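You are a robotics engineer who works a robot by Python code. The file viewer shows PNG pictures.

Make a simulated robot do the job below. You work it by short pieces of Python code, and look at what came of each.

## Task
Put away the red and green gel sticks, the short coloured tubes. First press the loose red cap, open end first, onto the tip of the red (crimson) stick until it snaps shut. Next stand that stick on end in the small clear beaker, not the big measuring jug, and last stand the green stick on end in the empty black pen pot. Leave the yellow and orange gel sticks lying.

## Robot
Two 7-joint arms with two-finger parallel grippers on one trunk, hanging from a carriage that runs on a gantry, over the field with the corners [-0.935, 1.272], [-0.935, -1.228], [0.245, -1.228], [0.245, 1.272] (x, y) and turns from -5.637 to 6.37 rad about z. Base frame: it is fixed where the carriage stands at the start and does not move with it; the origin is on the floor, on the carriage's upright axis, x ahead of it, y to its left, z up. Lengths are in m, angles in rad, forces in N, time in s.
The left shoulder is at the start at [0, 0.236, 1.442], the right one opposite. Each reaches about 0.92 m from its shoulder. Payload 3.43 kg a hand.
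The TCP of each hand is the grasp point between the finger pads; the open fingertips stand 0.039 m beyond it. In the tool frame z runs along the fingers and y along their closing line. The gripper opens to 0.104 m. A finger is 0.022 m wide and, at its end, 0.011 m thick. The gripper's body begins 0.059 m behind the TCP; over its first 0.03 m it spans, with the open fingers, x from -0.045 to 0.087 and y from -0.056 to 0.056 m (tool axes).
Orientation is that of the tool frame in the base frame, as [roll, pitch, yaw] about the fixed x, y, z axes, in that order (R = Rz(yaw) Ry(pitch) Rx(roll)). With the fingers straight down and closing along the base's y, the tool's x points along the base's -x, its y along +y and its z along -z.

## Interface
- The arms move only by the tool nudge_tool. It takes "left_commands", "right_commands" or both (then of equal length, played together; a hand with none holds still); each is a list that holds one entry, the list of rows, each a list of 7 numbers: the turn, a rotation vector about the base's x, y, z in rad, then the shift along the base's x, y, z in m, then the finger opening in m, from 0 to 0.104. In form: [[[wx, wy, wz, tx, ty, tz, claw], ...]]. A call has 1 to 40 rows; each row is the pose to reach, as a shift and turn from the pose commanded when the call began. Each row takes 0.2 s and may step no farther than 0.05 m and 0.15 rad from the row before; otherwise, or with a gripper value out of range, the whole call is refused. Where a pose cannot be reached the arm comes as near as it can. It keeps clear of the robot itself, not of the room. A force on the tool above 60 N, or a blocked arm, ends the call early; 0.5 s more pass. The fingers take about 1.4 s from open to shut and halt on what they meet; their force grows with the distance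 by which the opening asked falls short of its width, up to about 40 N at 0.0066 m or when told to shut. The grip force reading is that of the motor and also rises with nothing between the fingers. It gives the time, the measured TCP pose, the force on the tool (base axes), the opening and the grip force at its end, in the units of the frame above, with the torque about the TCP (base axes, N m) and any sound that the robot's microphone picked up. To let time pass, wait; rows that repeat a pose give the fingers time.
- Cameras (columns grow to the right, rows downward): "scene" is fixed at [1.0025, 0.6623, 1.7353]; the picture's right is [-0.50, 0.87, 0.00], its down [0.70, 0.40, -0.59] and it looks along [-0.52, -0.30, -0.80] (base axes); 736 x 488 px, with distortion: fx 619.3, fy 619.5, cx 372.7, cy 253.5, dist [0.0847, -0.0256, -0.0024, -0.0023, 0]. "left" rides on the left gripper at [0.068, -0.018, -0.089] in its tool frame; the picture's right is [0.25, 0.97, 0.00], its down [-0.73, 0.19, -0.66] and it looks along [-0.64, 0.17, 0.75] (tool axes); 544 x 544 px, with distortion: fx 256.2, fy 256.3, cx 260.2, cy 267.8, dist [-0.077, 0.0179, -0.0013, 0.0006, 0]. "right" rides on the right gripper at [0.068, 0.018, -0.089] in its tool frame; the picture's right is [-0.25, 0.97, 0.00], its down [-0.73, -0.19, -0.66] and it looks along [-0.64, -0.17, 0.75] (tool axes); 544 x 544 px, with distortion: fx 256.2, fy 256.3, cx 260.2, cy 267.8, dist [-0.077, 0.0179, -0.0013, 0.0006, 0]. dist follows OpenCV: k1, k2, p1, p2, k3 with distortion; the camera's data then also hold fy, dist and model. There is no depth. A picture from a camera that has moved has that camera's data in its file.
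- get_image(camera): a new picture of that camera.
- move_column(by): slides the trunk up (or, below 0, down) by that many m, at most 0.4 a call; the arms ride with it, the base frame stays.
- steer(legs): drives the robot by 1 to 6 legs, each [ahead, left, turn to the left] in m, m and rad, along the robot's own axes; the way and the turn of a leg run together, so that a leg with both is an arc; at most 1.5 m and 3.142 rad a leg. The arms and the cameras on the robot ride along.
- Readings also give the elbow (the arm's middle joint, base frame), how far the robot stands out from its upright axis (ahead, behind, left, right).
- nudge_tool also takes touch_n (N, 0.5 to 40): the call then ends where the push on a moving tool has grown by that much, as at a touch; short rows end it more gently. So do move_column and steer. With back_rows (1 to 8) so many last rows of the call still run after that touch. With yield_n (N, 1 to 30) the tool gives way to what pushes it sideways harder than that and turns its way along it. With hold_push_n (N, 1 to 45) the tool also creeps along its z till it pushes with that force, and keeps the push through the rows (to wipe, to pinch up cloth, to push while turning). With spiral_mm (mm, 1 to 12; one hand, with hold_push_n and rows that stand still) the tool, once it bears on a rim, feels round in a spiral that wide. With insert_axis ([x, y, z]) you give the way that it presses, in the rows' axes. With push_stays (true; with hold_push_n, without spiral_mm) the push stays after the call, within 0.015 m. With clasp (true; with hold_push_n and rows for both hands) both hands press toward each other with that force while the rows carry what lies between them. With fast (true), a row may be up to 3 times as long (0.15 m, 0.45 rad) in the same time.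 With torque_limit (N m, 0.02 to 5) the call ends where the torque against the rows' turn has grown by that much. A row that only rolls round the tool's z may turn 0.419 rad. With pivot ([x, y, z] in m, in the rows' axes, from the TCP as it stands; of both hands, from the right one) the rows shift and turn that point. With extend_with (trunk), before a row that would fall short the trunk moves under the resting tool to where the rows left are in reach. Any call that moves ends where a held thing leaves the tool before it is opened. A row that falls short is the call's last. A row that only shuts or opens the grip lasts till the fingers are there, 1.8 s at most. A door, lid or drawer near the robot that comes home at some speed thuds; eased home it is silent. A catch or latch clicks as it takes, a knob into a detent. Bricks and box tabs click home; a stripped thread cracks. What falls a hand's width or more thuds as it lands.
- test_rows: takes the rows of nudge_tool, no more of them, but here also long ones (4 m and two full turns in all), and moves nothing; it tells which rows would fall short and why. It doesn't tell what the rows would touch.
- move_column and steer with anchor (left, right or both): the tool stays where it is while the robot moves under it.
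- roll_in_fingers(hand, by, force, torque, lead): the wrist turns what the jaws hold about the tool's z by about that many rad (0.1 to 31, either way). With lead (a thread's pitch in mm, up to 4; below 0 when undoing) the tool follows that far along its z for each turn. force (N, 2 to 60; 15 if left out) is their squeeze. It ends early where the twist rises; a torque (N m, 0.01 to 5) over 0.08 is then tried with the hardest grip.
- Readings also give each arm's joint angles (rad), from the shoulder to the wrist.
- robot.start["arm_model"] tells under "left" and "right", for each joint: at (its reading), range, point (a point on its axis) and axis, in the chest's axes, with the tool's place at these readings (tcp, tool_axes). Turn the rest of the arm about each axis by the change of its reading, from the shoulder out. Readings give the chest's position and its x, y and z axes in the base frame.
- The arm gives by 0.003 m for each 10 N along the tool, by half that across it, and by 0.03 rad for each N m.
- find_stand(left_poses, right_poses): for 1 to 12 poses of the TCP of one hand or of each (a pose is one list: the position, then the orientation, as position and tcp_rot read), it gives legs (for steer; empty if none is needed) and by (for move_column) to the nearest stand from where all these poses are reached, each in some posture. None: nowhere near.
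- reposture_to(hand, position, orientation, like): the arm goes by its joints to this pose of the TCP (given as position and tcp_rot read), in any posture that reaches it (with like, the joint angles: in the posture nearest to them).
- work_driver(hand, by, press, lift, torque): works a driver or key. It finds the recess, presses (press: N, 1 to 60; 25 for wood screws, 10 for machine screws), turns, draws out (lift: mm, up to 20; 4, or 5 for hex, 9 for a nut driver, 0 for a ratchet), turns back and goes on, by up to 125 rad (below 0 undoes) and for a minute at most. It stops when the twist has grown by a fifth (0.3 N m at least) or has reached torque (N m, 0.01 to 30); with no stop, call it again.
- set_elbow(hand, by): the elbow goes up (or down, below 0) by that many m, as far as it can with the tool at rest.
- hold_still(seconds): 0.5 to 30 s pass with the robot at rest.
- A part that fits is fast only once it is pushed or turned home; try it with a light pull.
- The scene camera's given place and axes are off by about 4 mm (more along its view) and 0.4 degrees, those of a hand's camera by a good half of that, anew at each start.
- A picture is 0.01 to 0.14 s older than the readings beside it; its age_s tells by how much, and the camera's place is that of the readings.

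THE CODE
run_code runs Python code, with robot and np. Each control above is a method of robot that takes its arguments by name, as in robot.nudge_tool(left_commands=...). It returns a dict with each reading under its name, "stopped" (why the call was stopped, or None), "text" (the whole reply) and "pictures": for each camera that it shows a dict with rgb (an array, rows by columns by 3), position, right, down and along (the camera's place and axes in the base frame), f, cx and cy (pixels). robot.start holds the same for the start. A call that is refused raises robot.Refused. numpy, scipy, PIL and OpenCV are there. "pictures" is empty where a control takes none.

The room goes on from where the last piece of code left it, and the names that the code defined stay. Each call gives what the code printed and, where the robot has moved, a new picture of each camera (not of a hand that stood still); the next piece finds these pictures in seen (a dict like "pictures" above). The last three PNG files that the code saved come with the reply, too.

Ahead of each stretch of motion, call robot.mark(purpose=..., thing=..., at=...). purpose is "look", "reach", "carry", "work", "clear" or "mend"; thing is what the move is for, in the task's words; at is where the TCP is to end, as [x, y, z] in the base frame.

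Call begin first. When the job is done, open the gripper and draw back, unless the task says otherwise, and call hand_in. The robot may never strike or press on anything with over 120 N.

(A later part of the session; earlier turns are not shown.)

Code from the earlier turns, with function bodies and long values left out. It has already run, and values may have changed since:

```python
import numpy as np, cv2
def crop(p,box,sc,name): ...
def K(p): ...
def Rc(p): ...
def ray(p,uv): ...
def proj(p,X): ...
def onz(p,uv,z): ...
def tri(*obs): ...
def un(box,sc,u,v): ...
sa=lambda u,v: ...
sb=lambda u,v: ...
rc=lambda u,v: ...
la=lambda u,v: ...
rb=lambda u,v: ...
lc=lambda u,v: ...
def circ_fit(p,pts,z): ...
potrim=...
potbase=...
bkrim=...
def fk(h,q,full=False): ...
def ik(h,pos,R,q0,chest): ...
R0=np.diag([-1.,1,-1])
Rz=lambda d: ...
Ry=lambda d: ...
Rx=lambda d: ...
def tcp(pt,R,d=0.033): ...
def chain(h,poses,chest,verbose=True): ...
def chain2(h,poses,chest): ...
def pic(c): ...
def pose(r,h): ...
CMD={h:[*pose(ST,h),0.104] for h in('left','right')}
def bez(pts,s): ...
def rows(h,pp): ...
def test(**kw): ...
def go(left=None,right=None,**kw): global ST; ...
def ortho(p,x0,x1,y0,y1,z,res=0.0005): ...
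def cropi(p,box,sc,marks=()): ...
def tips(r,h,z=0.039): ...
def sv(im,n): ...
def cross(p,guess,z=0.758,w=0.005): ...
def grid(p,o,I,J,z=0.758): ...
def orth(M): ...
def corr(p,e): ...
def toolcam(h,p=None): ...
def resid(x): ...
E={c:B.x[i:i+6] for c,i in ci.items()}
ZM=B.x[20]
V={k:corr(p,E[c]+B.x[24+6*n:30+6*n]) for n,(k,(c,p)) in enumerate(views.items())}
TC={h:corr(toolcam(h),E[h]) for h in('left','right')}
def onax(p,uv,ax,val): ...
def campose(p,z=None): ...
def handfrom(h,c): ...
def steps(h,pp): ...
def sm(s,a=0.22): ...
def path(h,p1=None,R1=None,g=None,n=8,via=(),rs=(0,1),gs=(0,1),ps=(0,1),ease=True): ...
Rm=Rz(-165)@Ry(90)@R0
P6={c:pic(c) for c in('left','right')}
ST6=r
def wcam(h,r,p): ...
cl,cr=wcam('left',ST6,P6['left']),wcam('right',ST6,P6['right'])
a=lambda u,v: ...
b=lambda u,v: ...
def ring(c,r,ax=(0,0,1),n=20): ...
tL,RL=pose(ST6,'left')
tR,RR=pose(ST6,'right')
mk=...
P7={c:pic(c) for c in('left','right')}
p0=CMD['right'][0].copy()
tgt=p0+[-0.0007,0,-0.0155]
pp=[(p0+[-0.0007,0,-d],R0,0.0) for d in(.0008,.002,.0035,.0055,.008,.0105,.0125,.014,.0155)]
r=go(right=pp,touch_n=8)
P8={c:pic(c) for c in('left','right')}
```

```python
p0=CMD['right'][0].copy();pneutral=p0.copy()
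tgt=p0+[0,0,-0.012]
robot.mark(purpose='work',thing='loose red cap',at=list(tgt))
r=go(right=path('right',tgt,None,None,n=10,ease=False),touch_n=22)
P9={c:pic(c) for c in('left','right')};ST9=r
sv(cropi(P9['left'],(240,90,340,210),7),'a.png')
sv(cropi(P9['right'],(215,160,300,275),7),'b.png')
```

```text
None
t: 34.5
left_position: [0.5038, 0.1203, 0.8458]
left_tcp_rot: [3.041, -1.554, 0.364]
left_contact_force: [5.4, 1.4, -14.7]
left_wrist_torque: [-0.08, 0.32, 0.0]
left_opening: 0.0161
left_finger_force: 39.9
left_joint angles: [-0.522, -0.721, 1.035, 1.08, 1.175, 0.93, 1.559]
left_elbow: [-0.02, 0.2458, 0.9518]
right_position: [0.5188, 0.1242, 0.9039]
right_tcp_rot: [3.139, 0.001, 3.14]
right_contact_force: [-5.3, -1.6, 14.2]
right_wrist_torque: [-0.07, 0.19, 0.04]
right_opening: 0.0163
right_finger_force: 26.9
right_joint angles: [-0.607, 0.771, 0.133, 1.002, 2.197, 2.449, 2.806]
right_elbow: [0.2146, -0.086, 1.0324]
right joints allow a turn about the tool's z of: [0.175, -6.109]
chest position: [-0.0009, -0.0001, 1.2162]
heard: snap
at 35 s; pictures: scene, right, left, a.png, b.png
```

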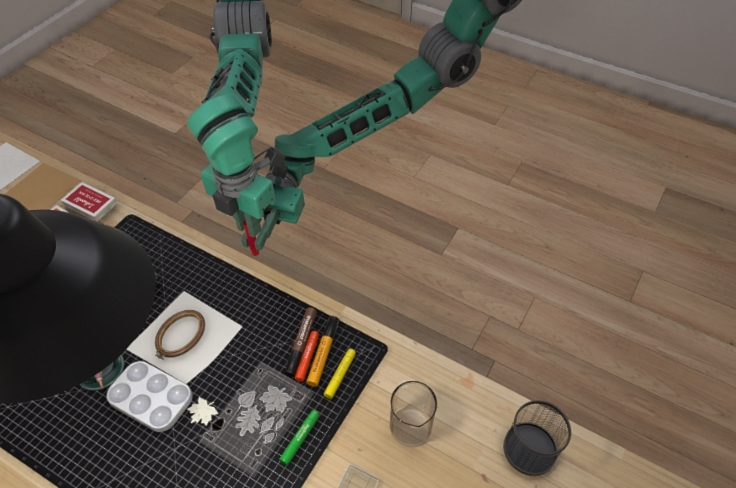

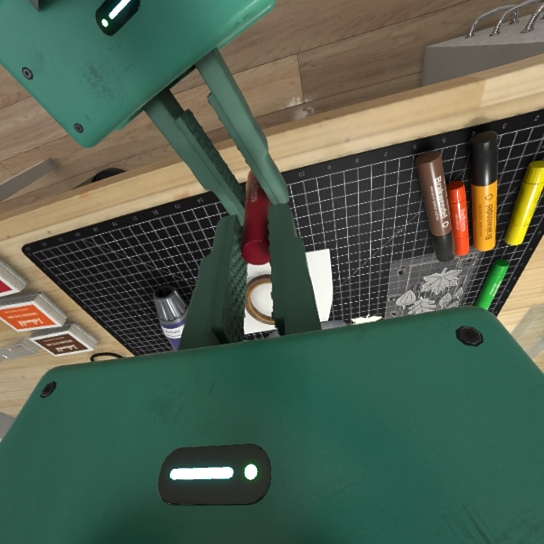

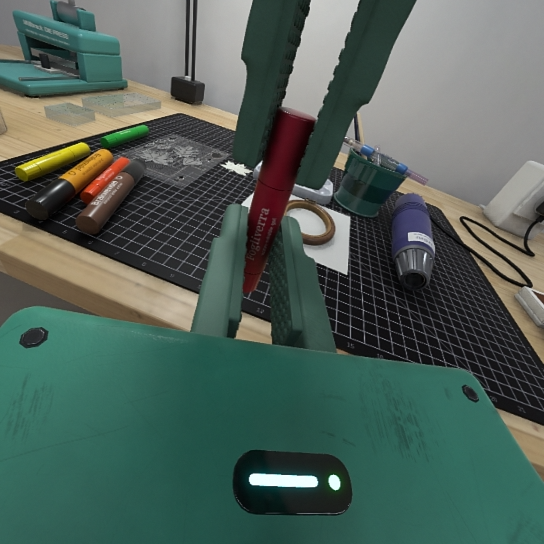

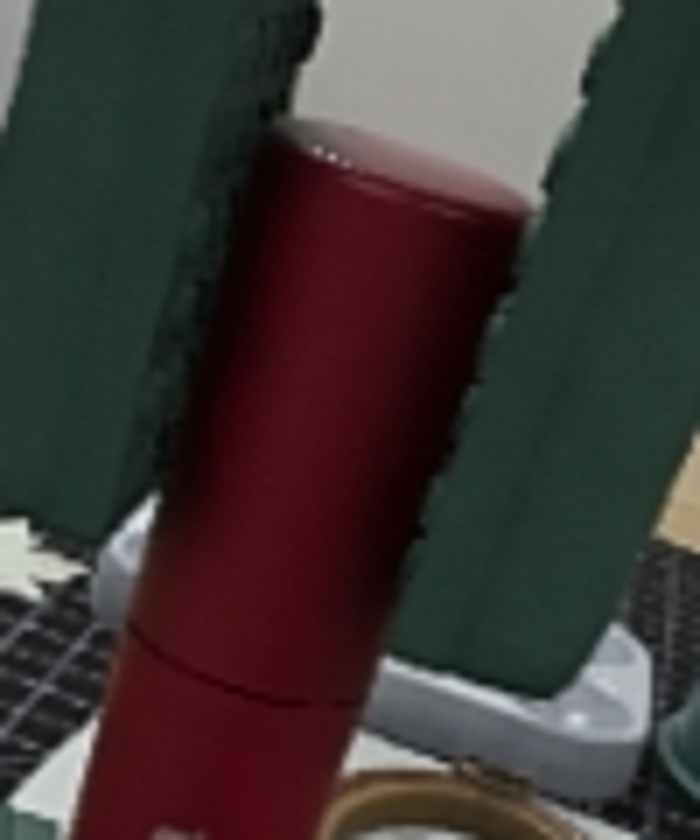

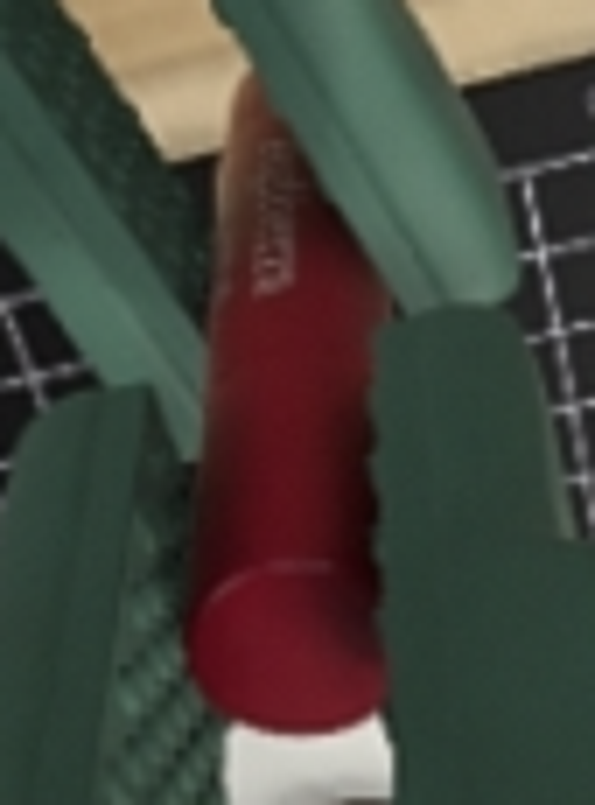

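```python
tgt=pneutral+[0,0,0.003]
robot.mark(purpose='work',thing='red cap',at=list(tgt))
pp=path('right',tgt,None,None,n=6)
r=go(right=pp)
P10={c:pic(c) for c in('left','right')};ST10=r
sv(cropi(P10['left'],(240,90,340,210),7),'a.png')
```

```text
None
t: 35.9
left_position: [0.5041, 0.1195, 0.8528]
left_tcp_rot: [2.167, -1.565, 1.238]
left_contact_force: [-0.1, 0.3, -1.2]
left_wrist_torque: [-0.05, 0.12, 0.04]
left_opening: 0.0161
left_finger_force: 39.8
left_joint angles: [-0.525, -0.723, 1.037, 1.089, 1.162, 0.935, 1.56]
left_elbow: [-0.0188, 0.2473, 0.9527]
right_position: [0.518, 0.1239, 0.9108]
right_tcp_rot: [-3.137, 0.001, 3.139]
right_contact_force: [-0.1, -1.2, 0.9]
right_wrist_torque: [-0.01, -0.03, 0.01]
right_opening: 0.0163
right_finger_force: 26.8
right_joint angles: [-0.607, 0.771, 0.147, 1.0, 2.169, 2.478, 2.782]
right_elbow: [0.2158, -0.0863, 1.0306]
right joints allow a turn about the tool's z of: [0.175, -5.934]
chest position: [-0.0009, -0.0001, 1.2162]
at 36 s; pictures: scene, right, left, a.png
```

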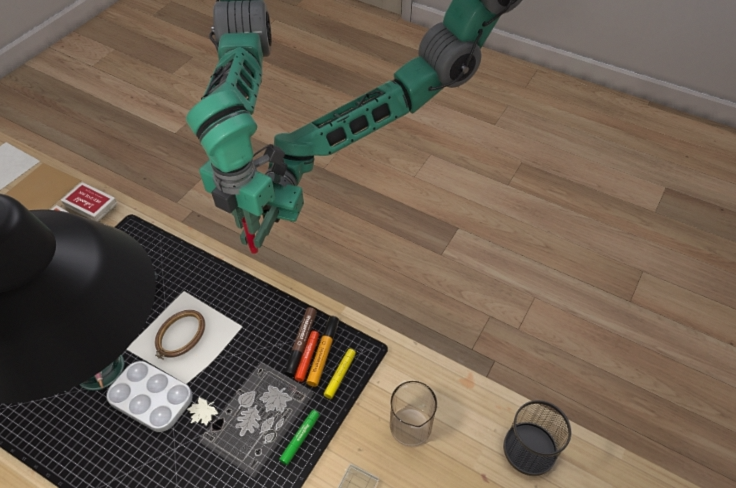

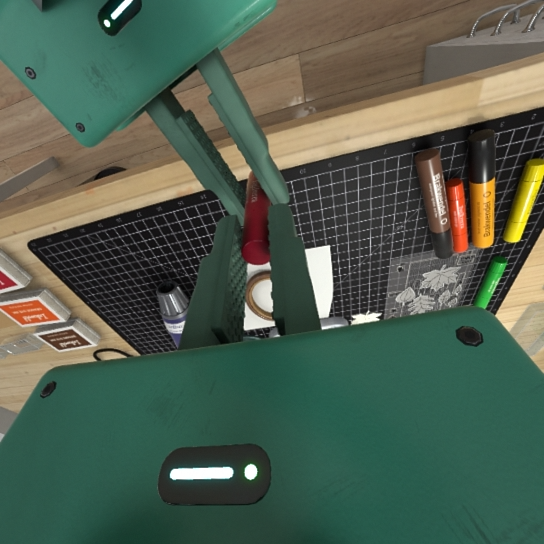

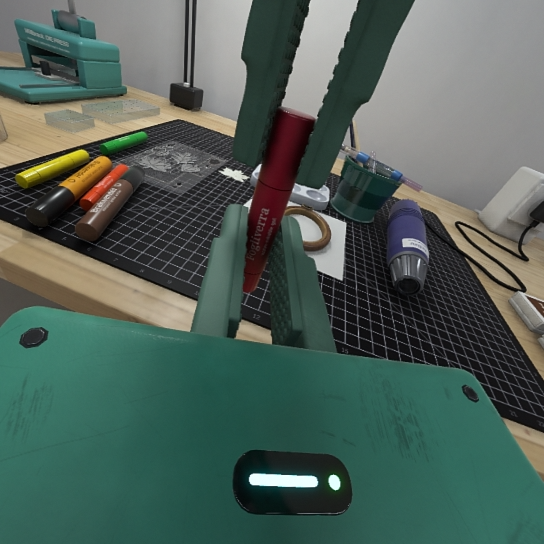

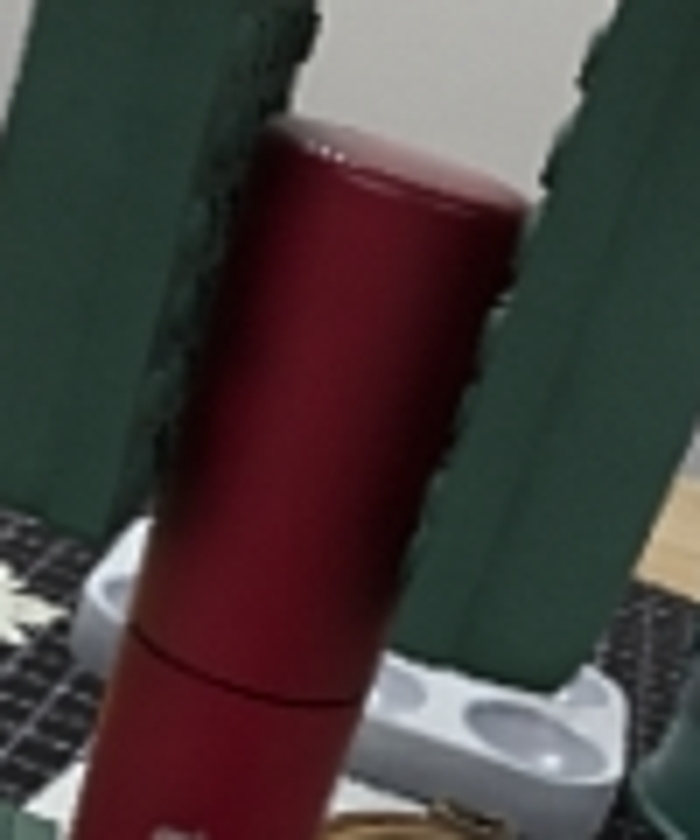

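```python
tgt=CMD['right'][0]+[0,0,0.0035]
robot.mark(purpose='work',thing='red cap',at=list(tgt))
r=go(right=path('right',tgt,None,None,n=3,ease=False))
P10={c:pic(c) for c in('left','right')};ST10=r
sv(cropi(P10['left'],(240,90,340,210),7),'a.png')
```

```text
None
t: 36.7
left_position: [0.5042, 0.119, 0.8532]
left_tcp_rot: [1.494, -1.564, 1.91]
left_contact_force: [-0.7, -0.2, 4.1]
left_wrist_torque: [0.04, 0.02, -0.01]
left_opening: 0.0161
left_finger_force: 40.2
left_joint angles: [-0.527, -0.724, 1.037, 1.091, 1.159, 0.937, 1.562]
left_elbow: [-0.0188, 0.2473, 0.9527]
right_position: [0.5179, 0.1238, 0.9124]
right_tcp_rot: [-3.139, 0.003, 3.139]
right_contact_force: [0.3, 0.1, -3.0]
right_wrist_torque: [-0.02, -0.1, -0.03]
right_opening: 0.0163
right_finger_force: 27.2
right_joint angles: [-0.607, 0.768, 0.152, 1.004, 2.164, 2.485, 2.777]
right_elbow: [0.2159, -0.0829, 1.0334]
right joints allow a turn about the tool's z of: [0.175, -5.934]
chest position: [-0.0009, -0.0001, 1.2162]
at 37 s; pictures: scene, left, a.png
```

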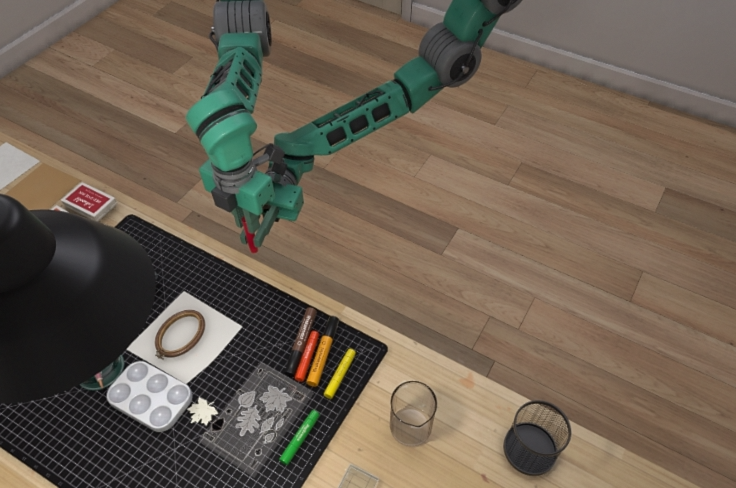

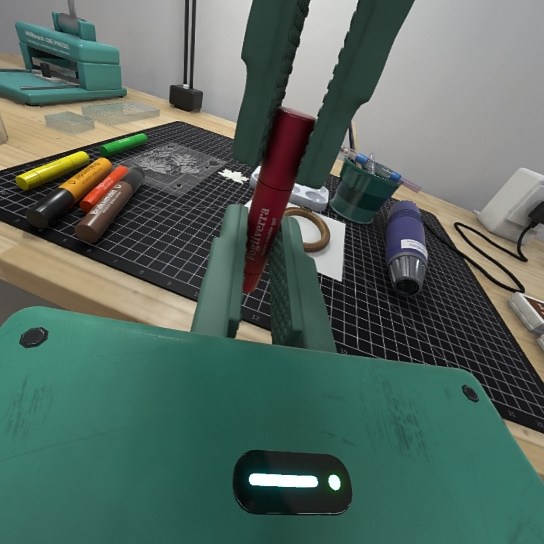

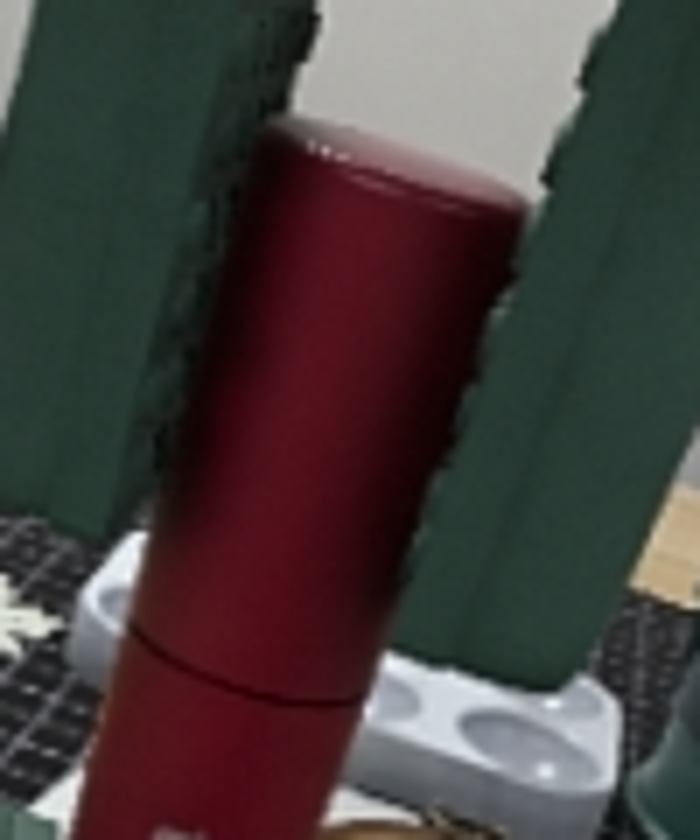

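```python
sc=V['s']
print('bk rim tri',tri((sc,un((375,365),10,388,378)),(V['l0'],la(622,490)[1])))
print('stain',tri((sc,sb(675,565)[1]),(V['l0'],la(867,426)[1])),tri((sc,sb(624,277)[1]),(V['l0'],la(797,168)[1])))
lrim=[la(*q)[1] for q in[(545,490),(560,452),(620,431),(680,448),(702,485),(690,523),(555,520)]]
for z in (0.845,0.85,0.855): print(z,'bk',circ_fit(sc,bkrim,z),circ_fit(V['l0'],lrim,z),'pot',circ_fit(sc,potrim,z))
print('pot base',circ_fit(sc,potbase,0.762))
print('bk base',circ_fit(sc,[un((375,365),10,*q) for q in [(155,620),(200,735),(280,790),(370,805),(470,778),(545,695)]],0.76))
V['r6']=campose(wcam('right',ST6,P6['right']));print(handfrom('right',V['r6'])[0],ST6['right_position'])
g=lambda u,v:un((265,395),10,u,v)
gn,gf=onz(sc,g(510,178),ZM+.008),onz(sc,g(187,668),ZM+.008);print(gn,gf)
sv(cropi(V['r6'],(450,230,510,310),9,ring(gn,.0075,gf-gn)+ring(gf,.0075,gf-gn)),'a.png')
pl=[(CMD['left'][0],Rm,0.032)]
CM=list(CMD['left']);CMD['left'][2]=0.032
pl+=path('left',CMD['left'][0]-0.09*Rm[:,2],None,None,n=7);CMD['left']=CM
pr=[tuple(CMD['right'])]+path('right',CMD['right'][0]+[0,0,0.055],None,None,n=7)
test(left=pl,right=pr)
```

```text
bk rim tri (array([0.6472, 0.5239, 0.8521]), [0.0, 0.0])
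stain (array([0.6617, 0.6617, 0.7585]), [0.0001, 0.0001]) (array([0.53  , 0.5717, 0.7577]), [0.0002, 0.0002])
0.845 bk (array([0.6444, 0.5227, 0.0346]), np.float64(0.0007)) (array([0.6545, 0.527 , 0.0351]), np.float64(0.0013)) pot (array([0.5822, 0.7044, 0.0403]), np.float64(0.0013))
0.85 bk (array([0.6464, 0.5235, 0.0344]), np.float64(0.0007)) (array([0.6497, 0.5254, 0.0347]), np.float64(0.0013)) pot (array([0.5845, 0.7042, 0.04  ]), np.float64(0.0013))
0.855 bk (array([0.6484, 0.5243, 0.0342]), np.float64(0.0007)) (array([0.6449, 0.5238, 0.0342]), np.float64(0.0013)) pot (array([0.5869, 0.7039, 0.0398]), np.float64(0.0013))
pot base (array([0.5849, 0.7036, 0.04  ]), np.float64(0.0012))
bk base (array([0.6468, 0.5233, 0.0333]), np.float64(0.0005))
n 320 corr [-0.0016 -0.0008 -0.0013 -0.0004 -0.0006  0.0004] rms 0.28
[0.51909984 0.12474236 0.93854081] [0.5209, 0.126, 0.9381]
[0.70987576 0.38117657 0.76970742] [0.80054975 0.38181723 0.76970742]
every row is in reach
at 37 s; pictures: scene, a.png
```

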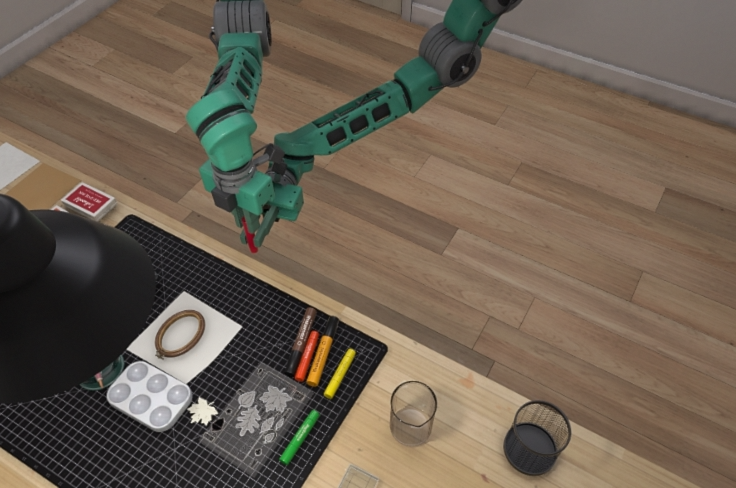

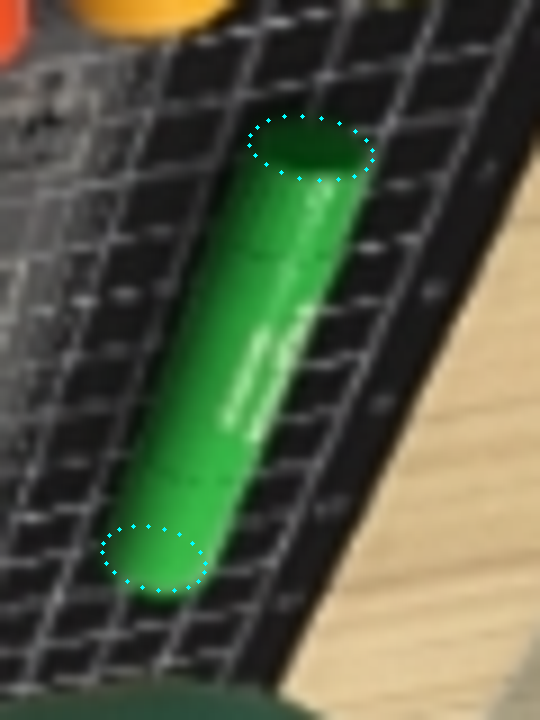

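```python
robot.mark(purpose='carry',thing='capped red gel stick',at=list(pr[-1][0]))
r=go(left=pl,right=pr)
P11={c:pic(c) for c in('left','right','scene')};ST11=r
tR,RR=pose(r,'right')
def redmk(r):
    tR,RR=pose(r,'right');mk=[]
    for z,rad in((.0028,.0072),(.0305,.008),(.0805,.008),(.0955,.007)): mk+=ring(tR+RR@[-.001,-.0003,z],rad,RR[:,2],12)
    return mk
sv(cropi(wcam('left',r,P11['left']),(200,0,360,200),5,redmk(r)),'a.png')
sv(cropi(corr(P11['scene'],E['scene']),(205,170,275,250),10,redmk(r)),'b.png')
sv(cropi(wcam('right',r,P11['right']),(215,150,300,275),7,redmk(r)),'c.png')
```

```text
None
t: 40.3
left_position: [0.4169, 0.0958, 0.8507]
left_tcp_rot: [1.693, -1.567, 1.713]
left_contact_force: [0.1, 0.3, 1.0]
left_wrist_torque: [-0.02, -0.01, 0.01]
left_opening: 0.0315
left_finger_force: 0.1
left_joint angles: [-0.75, -0.93, 1.042, 1.258, 1.115, 1.206, 1.482]
left_elbow: [-0.0571, 0.2858, 0.9632]
right_position: [0.5181, 0.1241, 0.9695]
right_tcp_rot: [-3.139, 0.001, 3.139]
right_contact_force: [0.1, 0.1, 0.1]
right_wrist_torque: [0.02, -0.02, 0.01]
right_opening: 0.0163
right_finger_force: 27.1
right_joint angles: [-0.607, 0.789, 0.272, 0.955, 1.984, 2.707, 2.594]
right_elbow: [0.2275, -0.0801, 1.06]
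left joints allow a turn about the tool's z of: [4.538, -1.571]
right joints allow a turn about the tool's z of: [0.524, -5.934]
chest position: [-0.0008, -0.0002, 1.2162]
at 40 s; pictures: scene, right, left, a.png, b.png, c.png
```

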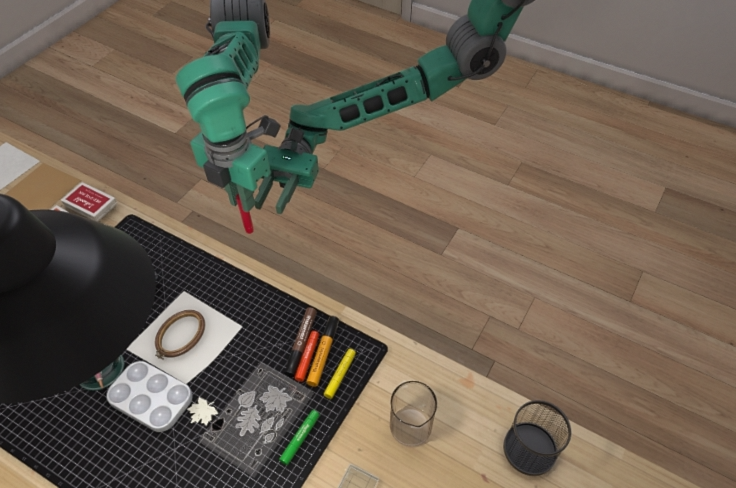

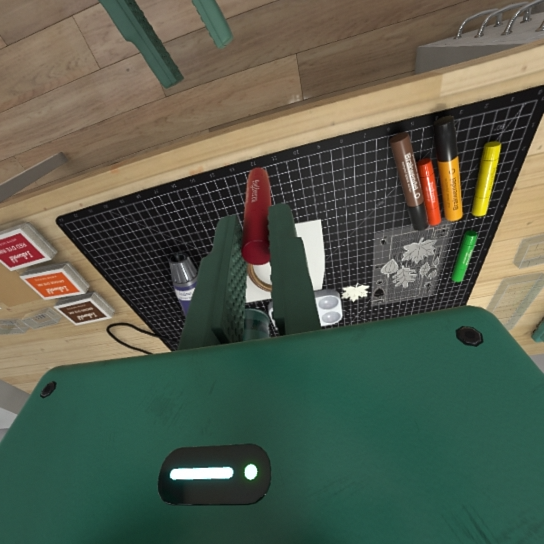

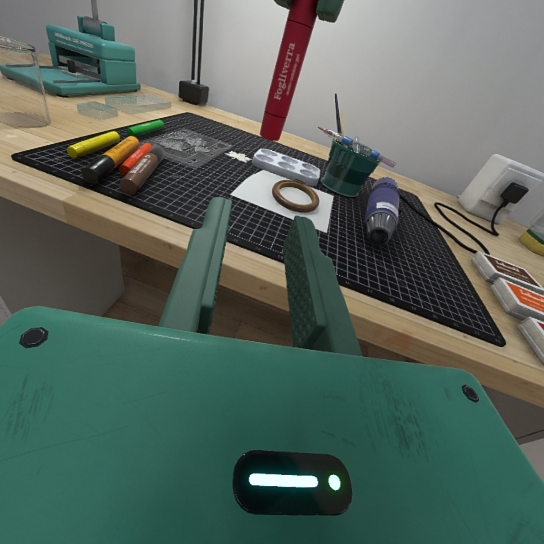

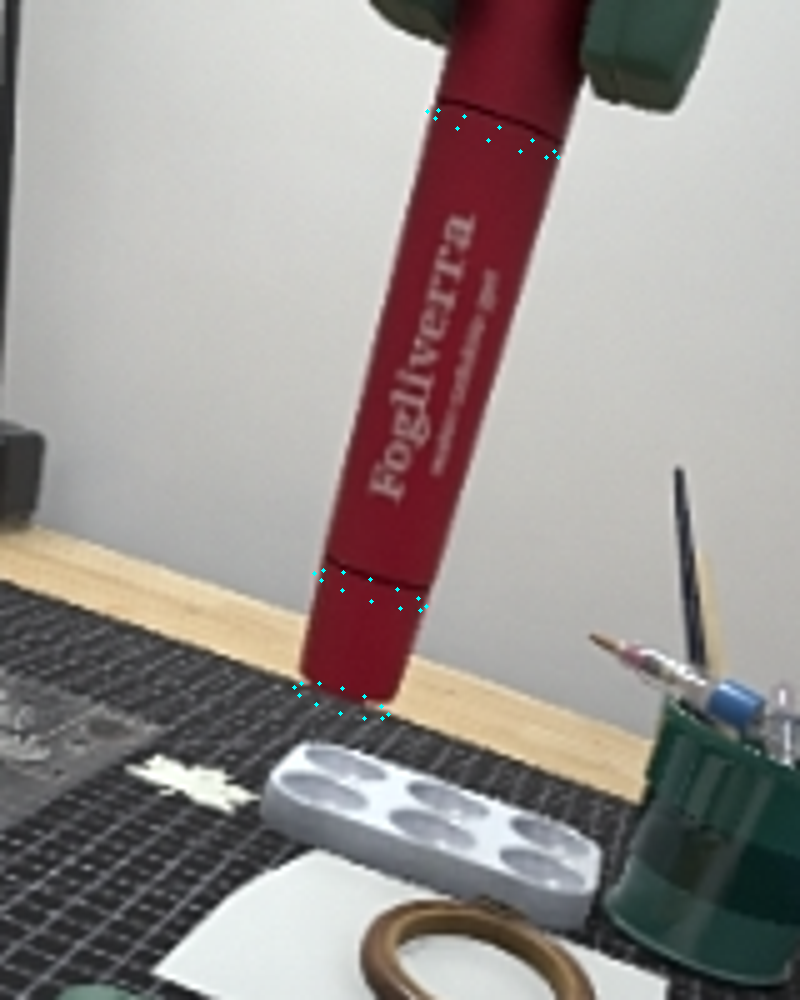

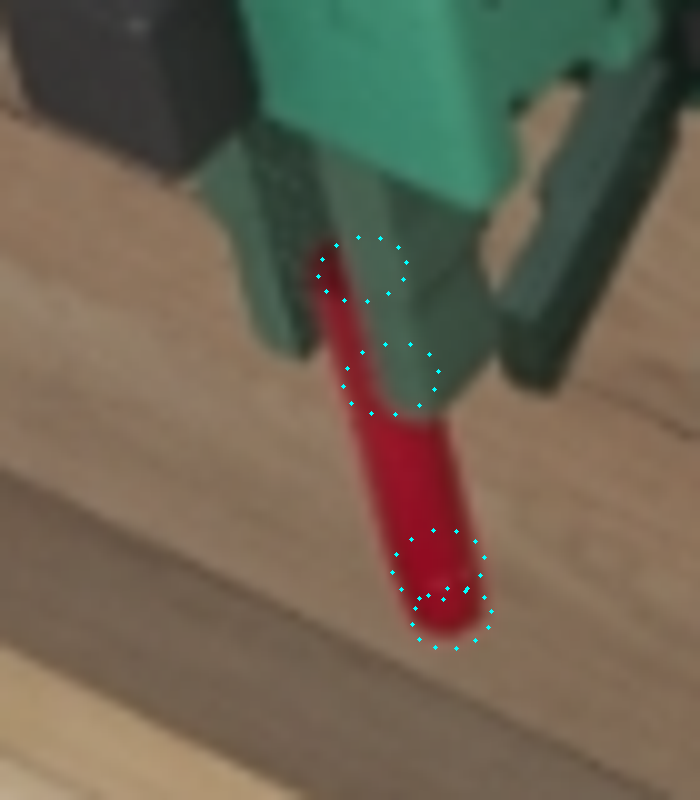

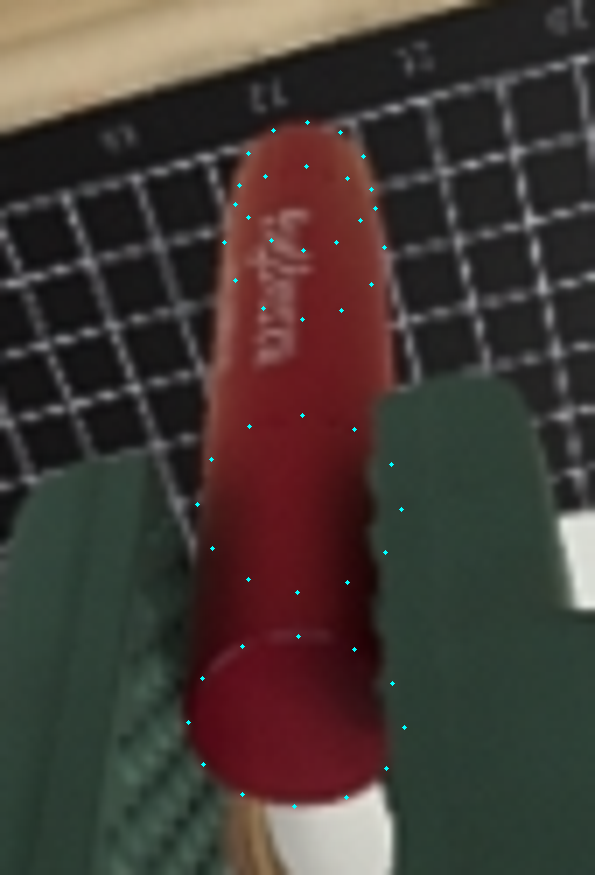

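```python
robot.mark(purpose='carry',thing='capped red gel stick',at=[0.646,0.524,0.9695])
r=robot.steer(legs=[[0.128,0.400,0]]);ST=r;print(r['stopped']);print(r['text'])
P12={c:pic(c) for c in('left','right','scene')};ST12=r
BK=np.array([0.6472,0.524,0.8525])
mk=redmk(r)+ring(BK,.0343,n=30)+ring([*BK[:2],.76],.0333,n=30)
sv(cropi(wcam('left',r,P12['left']),(170,0,370,300),4,mk),'a.png')
sv(cropi(corr(P12['scene'],E['scene']),(370,320,470,460),7,mk),'b.png')
sv(cropi(wcam('right',r,P12['right']),(190,80,330,275),6,mk),'c.png')
```

```text
None
t: 43.2
left_position: [0.5476, 0.4933, 0.85]
left_tcp_rot: [1.63, -1.565, 1.771]
left_contact_force: [-0.2, -0.2, 0.0]
left_wrist_torque: [-0.01, 0.0, 0.03]
left_opening: 0.0315
left_finger_force: 0.1
left_joint angles: [-0.75, -0.93, 1.04, 1.257, 1.115, 1.206, 1.482]
left_elbow: [0.0778, 0.6858, 0.9614]
right_position: [0.6482, 0.5218, 0.9691]
right_tcp_rot: [-3.14, 0.003, 3.137]
right_contact_force: [-0.6, -0.3, 0.3]
right_wrist_torque: [-0.05, 0.02, 0.01]
right_opening: 0.0163
right_finger_force: 26.7
right_joint angles: [-0.607, 0.789, 0.272, 0.955, 1.984, 2.707, 2.595]
right_elbow: [0.3542, 0.3181, 1.0566]
trunk travel left (down, up): [-0.31, 0.33]
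robot x, y, heading: [0.1297, 0.3969, -0.002]
stands out: [0.578, 0.184, 0.412, 0.334]
chest position: [0.1295, 0.3991, 1.2163]
chest axes: [[1.0, -0.004, 0.0], [0.004, 1.0, 0.0002], [0.0, -0.0002, 1.0]]
at 43 s; pictures: scene, right, left, a.png, b.png, c.png
```

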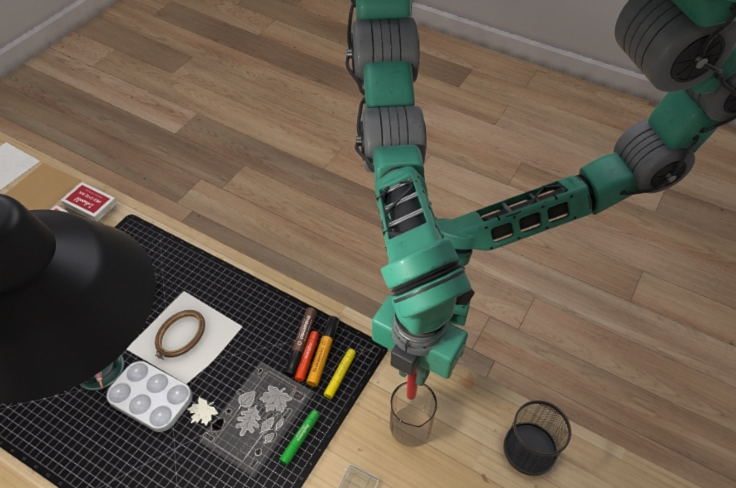

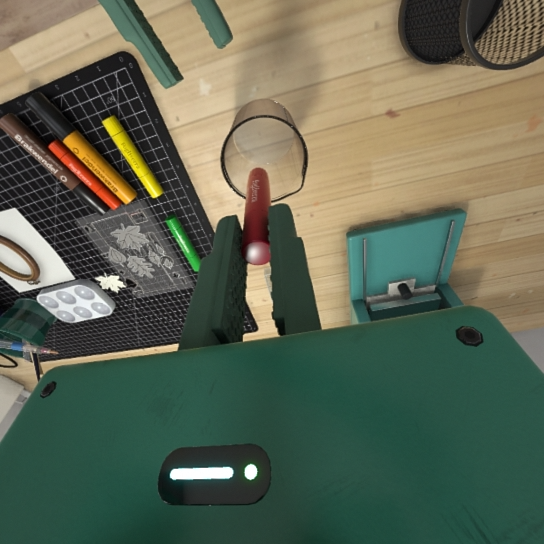

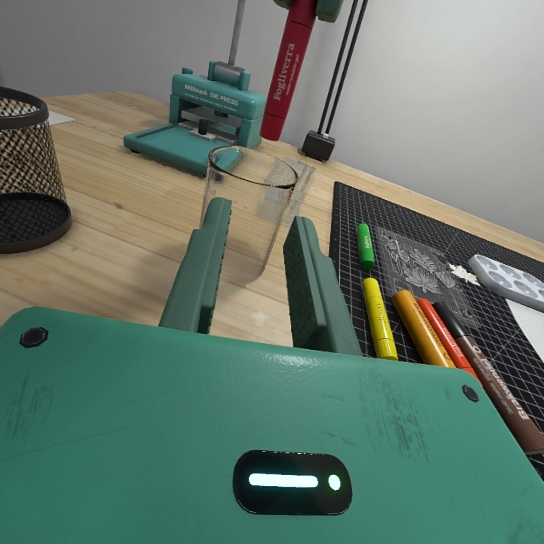

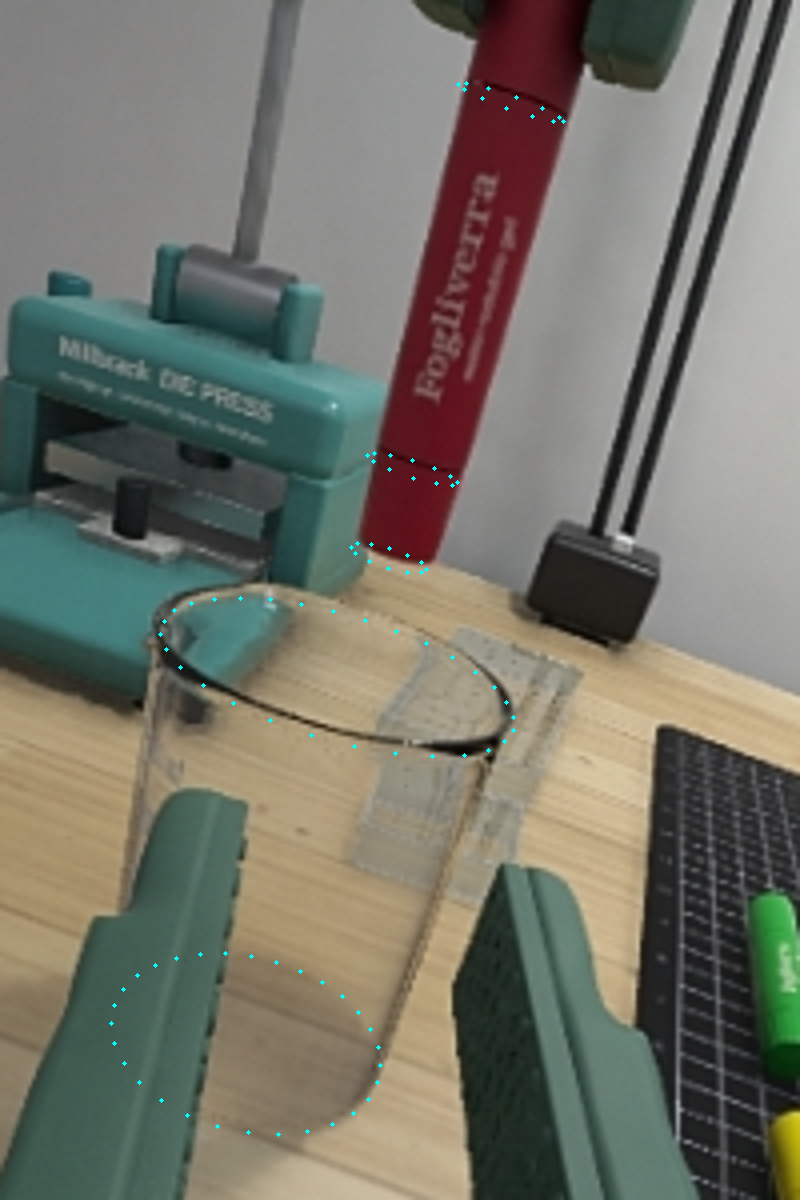

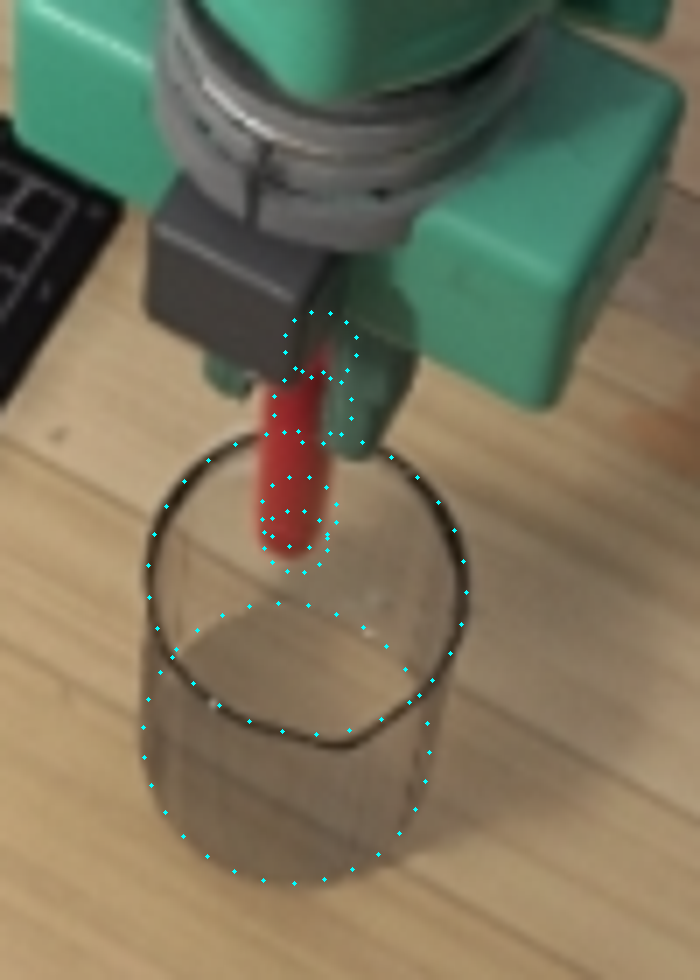

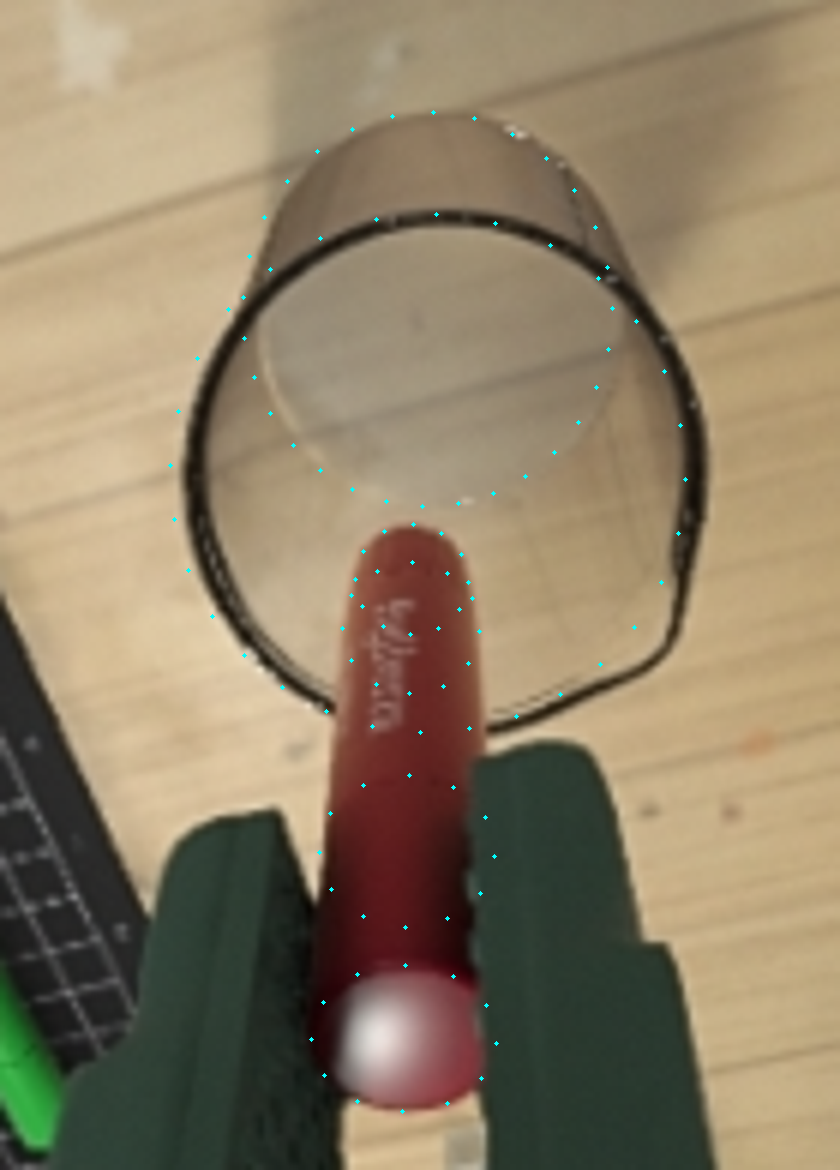

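```python
CMD['left']=[*pose(ST,'left'),0.032];CMD['right']=[*pose(ST,'right'),0.0]
p0=CMD['right'][0].copy();xy=p0[:2]+[-0.0012,0.0042]
robot.mark(purpose='carry',thing='capped red gel stick',at=[*xy,0.856])
pp=path('right',[*xy,0.863],None,None,n=8,via=[[*xy,0.95]])
test(right=pp)
r=go(right=pp)
if not r['stopped']:
    r=go(right=path('right',[*xy,0.851],None,None,n=12,ease=False),touch_n=2)
P13={c:pic(c) for c in('left','right','scene')};ST13=r
sv(cropi(wcam('left',r,P13['left']),(170,100,330,300),5,redmk(r)),'a.png')
sv(cropi(wcam('right',r,P13['right']),(160,120,360,330),5,redmk(r)),'c.png')
```

```text
every row is in reach
None
t: 45.2
left_position: [0.5476, 0.4934, 0.8499]
left_tcp_rot: [1.653, -1.565, 1.749]
left_contact_force: [0.7, 0.3, 0.8]
left_wrist_torque: [-0.02, 0.0, 0.01]
left_opening: 0.0315
left_finger_force: 0.1
left_joint angles: [-0.75, -0.93, 1.04, 1.257, 1.115, 1.206, 1.482]
left_elbow: [0.0778, 0.6858, 0.9614]
right_position: [0.6455, 0.525, 0.8631]
right_tcp_rot: [-3.14, 0.003, 3.137]
right_contact_force: [-0.4, -0.9, -0.5]
right_wrist_torque: [-0.01, 0.0, -0.03]
right_opening: 0.0163
right_finger_force: 27.3
right_joint angles: [-0.614, 0.771, 0.061, 0.993, 2.297, 2.304, 2.915]
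right_elbow: [0.3412, 0.3109, 1.0184]
right joints allow a turn about the tool's z of: [0.0, -6.109]
chest position: [0.1295, 0.3993, 1.2163]
stopped in row 9 (right hand): the force on the tool changed by as much as was asked; the commanded pose now lies on the row's line, as far along as the tool got
t: 47.5
left_position: [0.5477, 0.4934, 0.8499]
left_tcp_rot: [1.636, -1.564, 1.766]
left_contact_force: [-0.2, -0.2, 0.3]
left_wrist_torque: [0.0, 0.04, -0.02]
left_opening: 0.0315
left_finger_force: 0.1
left_joint angles: [-0.75, -0.93, 1.04, 1.257, 1.115, 1.206, 1.482]
left_elbow: [0.0778, 0.6858, 0.9614]
right_position: [0.6459, 0.5244, 0.8577]
right_tcp_rot: [-3.14, 0.003, 3.137]
right_contact_force: [-1.0, 0.1, 0.3]
right_wrist_torque: [0.02, -0.03, 0.0]
right_opening: 0.0163
right_finger_force: 27.0
right_joint angles: [-0.614, 0.771, 0.054, 0.986, 2.311, 2.281, 2.929]
right_elbow: [0.3398, 0.3121, 1.0179]
right joints allow a turn about the tool's z of: [0.0, -6.109]
chest position: [0.1296, 0.3993, 1.2162]
stopped in row 9 (right hand): the force on the tool changed by as much as was asked; the commanded pose now lies on the row's line, as far along as the tool got
at 47 s; pictures: scene, right, a.png, c.png
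```

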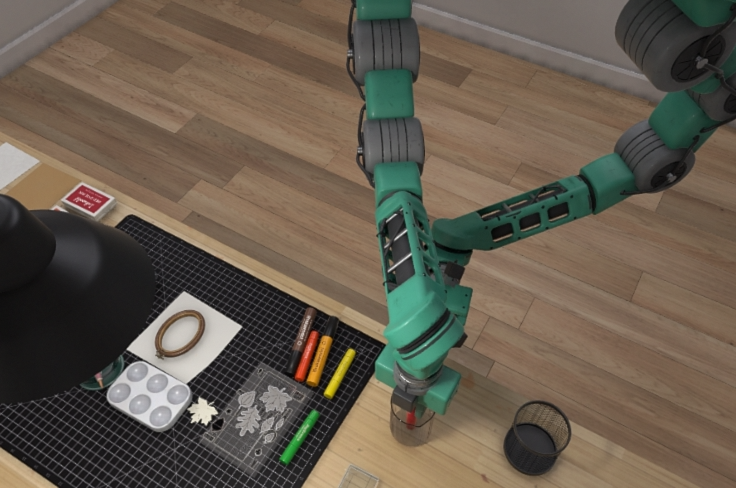

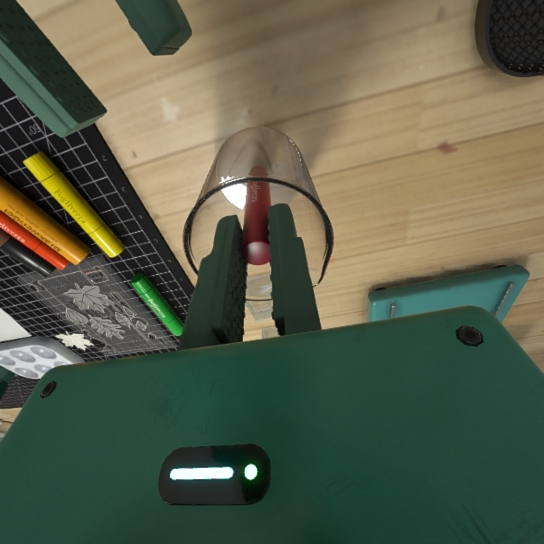

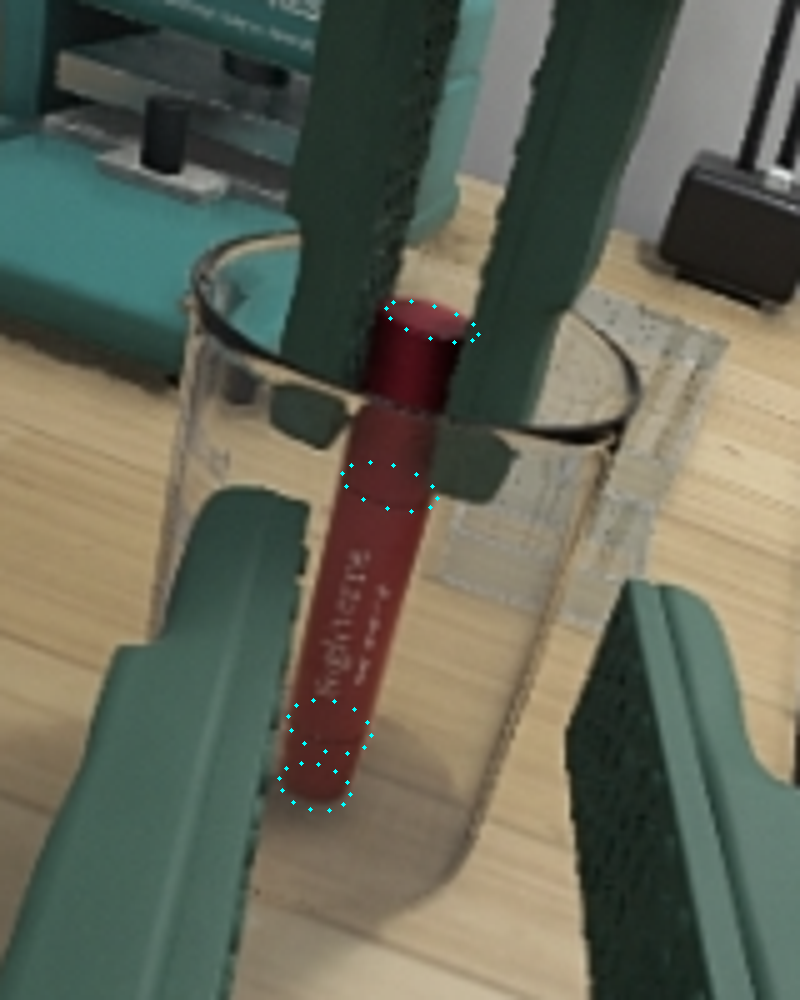

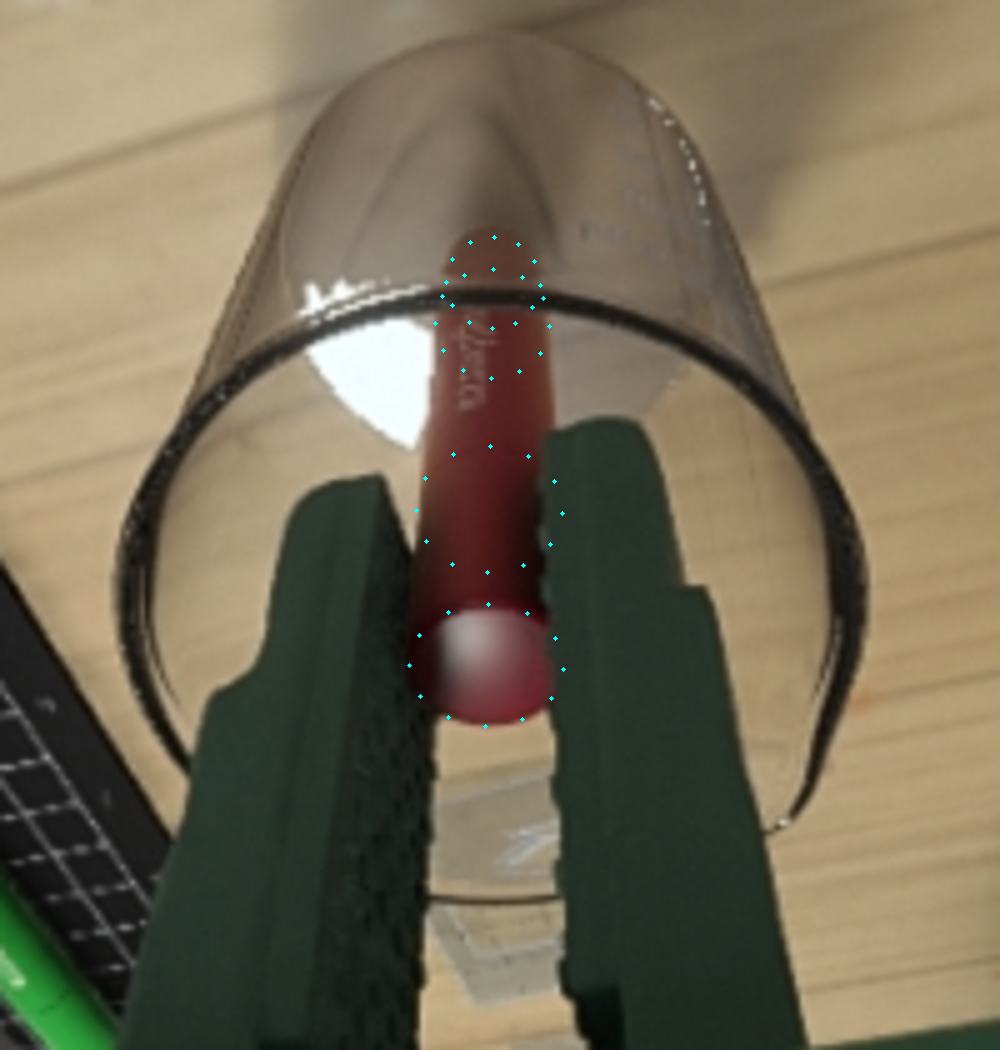

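```python
p0=CMD['right'][0].copy()
robot.mark(purpose='clear',thing='capped red gel stick',at=list(p0))
r=go(right=[(p0,CMD['right'][1],0.024)])
P14={c:pic(c) for c in('left','right')};ST14=r
sv(cropi(wcam('left',r,P14['left']),(170,100,330,300),4,redmk(r)),'a.png')
sv(cropi(wcam('right',r,P14['right']),(160,120,360,330),4,redmk(r)),'c.png')
```

```text
None
t: 48.2
left_position: [0.5476, 0.4934, 0.8499]
left_tcp_rot: [1.652, -1.565, 1.751]
left_contact_force: [-0.5, 0.6, 0.3]
left_mean force: [0.28, 0.1, 0.1]
left_wrist_torque: [-0.03, 0.03, -0.03]
left_opening: 0.0315
left_finger_force: 0.0
left_joint angles: [-0.75, -0.93, 1.04, 1.257, 1.115, 1.206, 1.482]
left_elbow: [0.0778, 0.6858, 0.9614]
right_position: [0.6459, 0.5243, 0.8576]
right_tcp_rot: [-3.14, 0.003, 3.137]
right_contact_force: [0.9, 0.2, 0.1]
right_mean force: [0.05, -0.1, 0.47]
right_wrist_torque: [-0.02, 0.01, 0.01]
right_opening: 0.0241
right_finger_force: 0.1
right_joint angles: [-0.614, 0.771, 0.054, 0.986, 2.311, 2.281, 2.929]
right_elbow: [0.3398, 0.3121, 1.0179]
right joints allow a turn about the tool's z of: [0.0, -6.109]
chest position: [0.1295, 0.3993, 1.2162]
at 48 s; pictures: scene, right, a.png, c.png
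```

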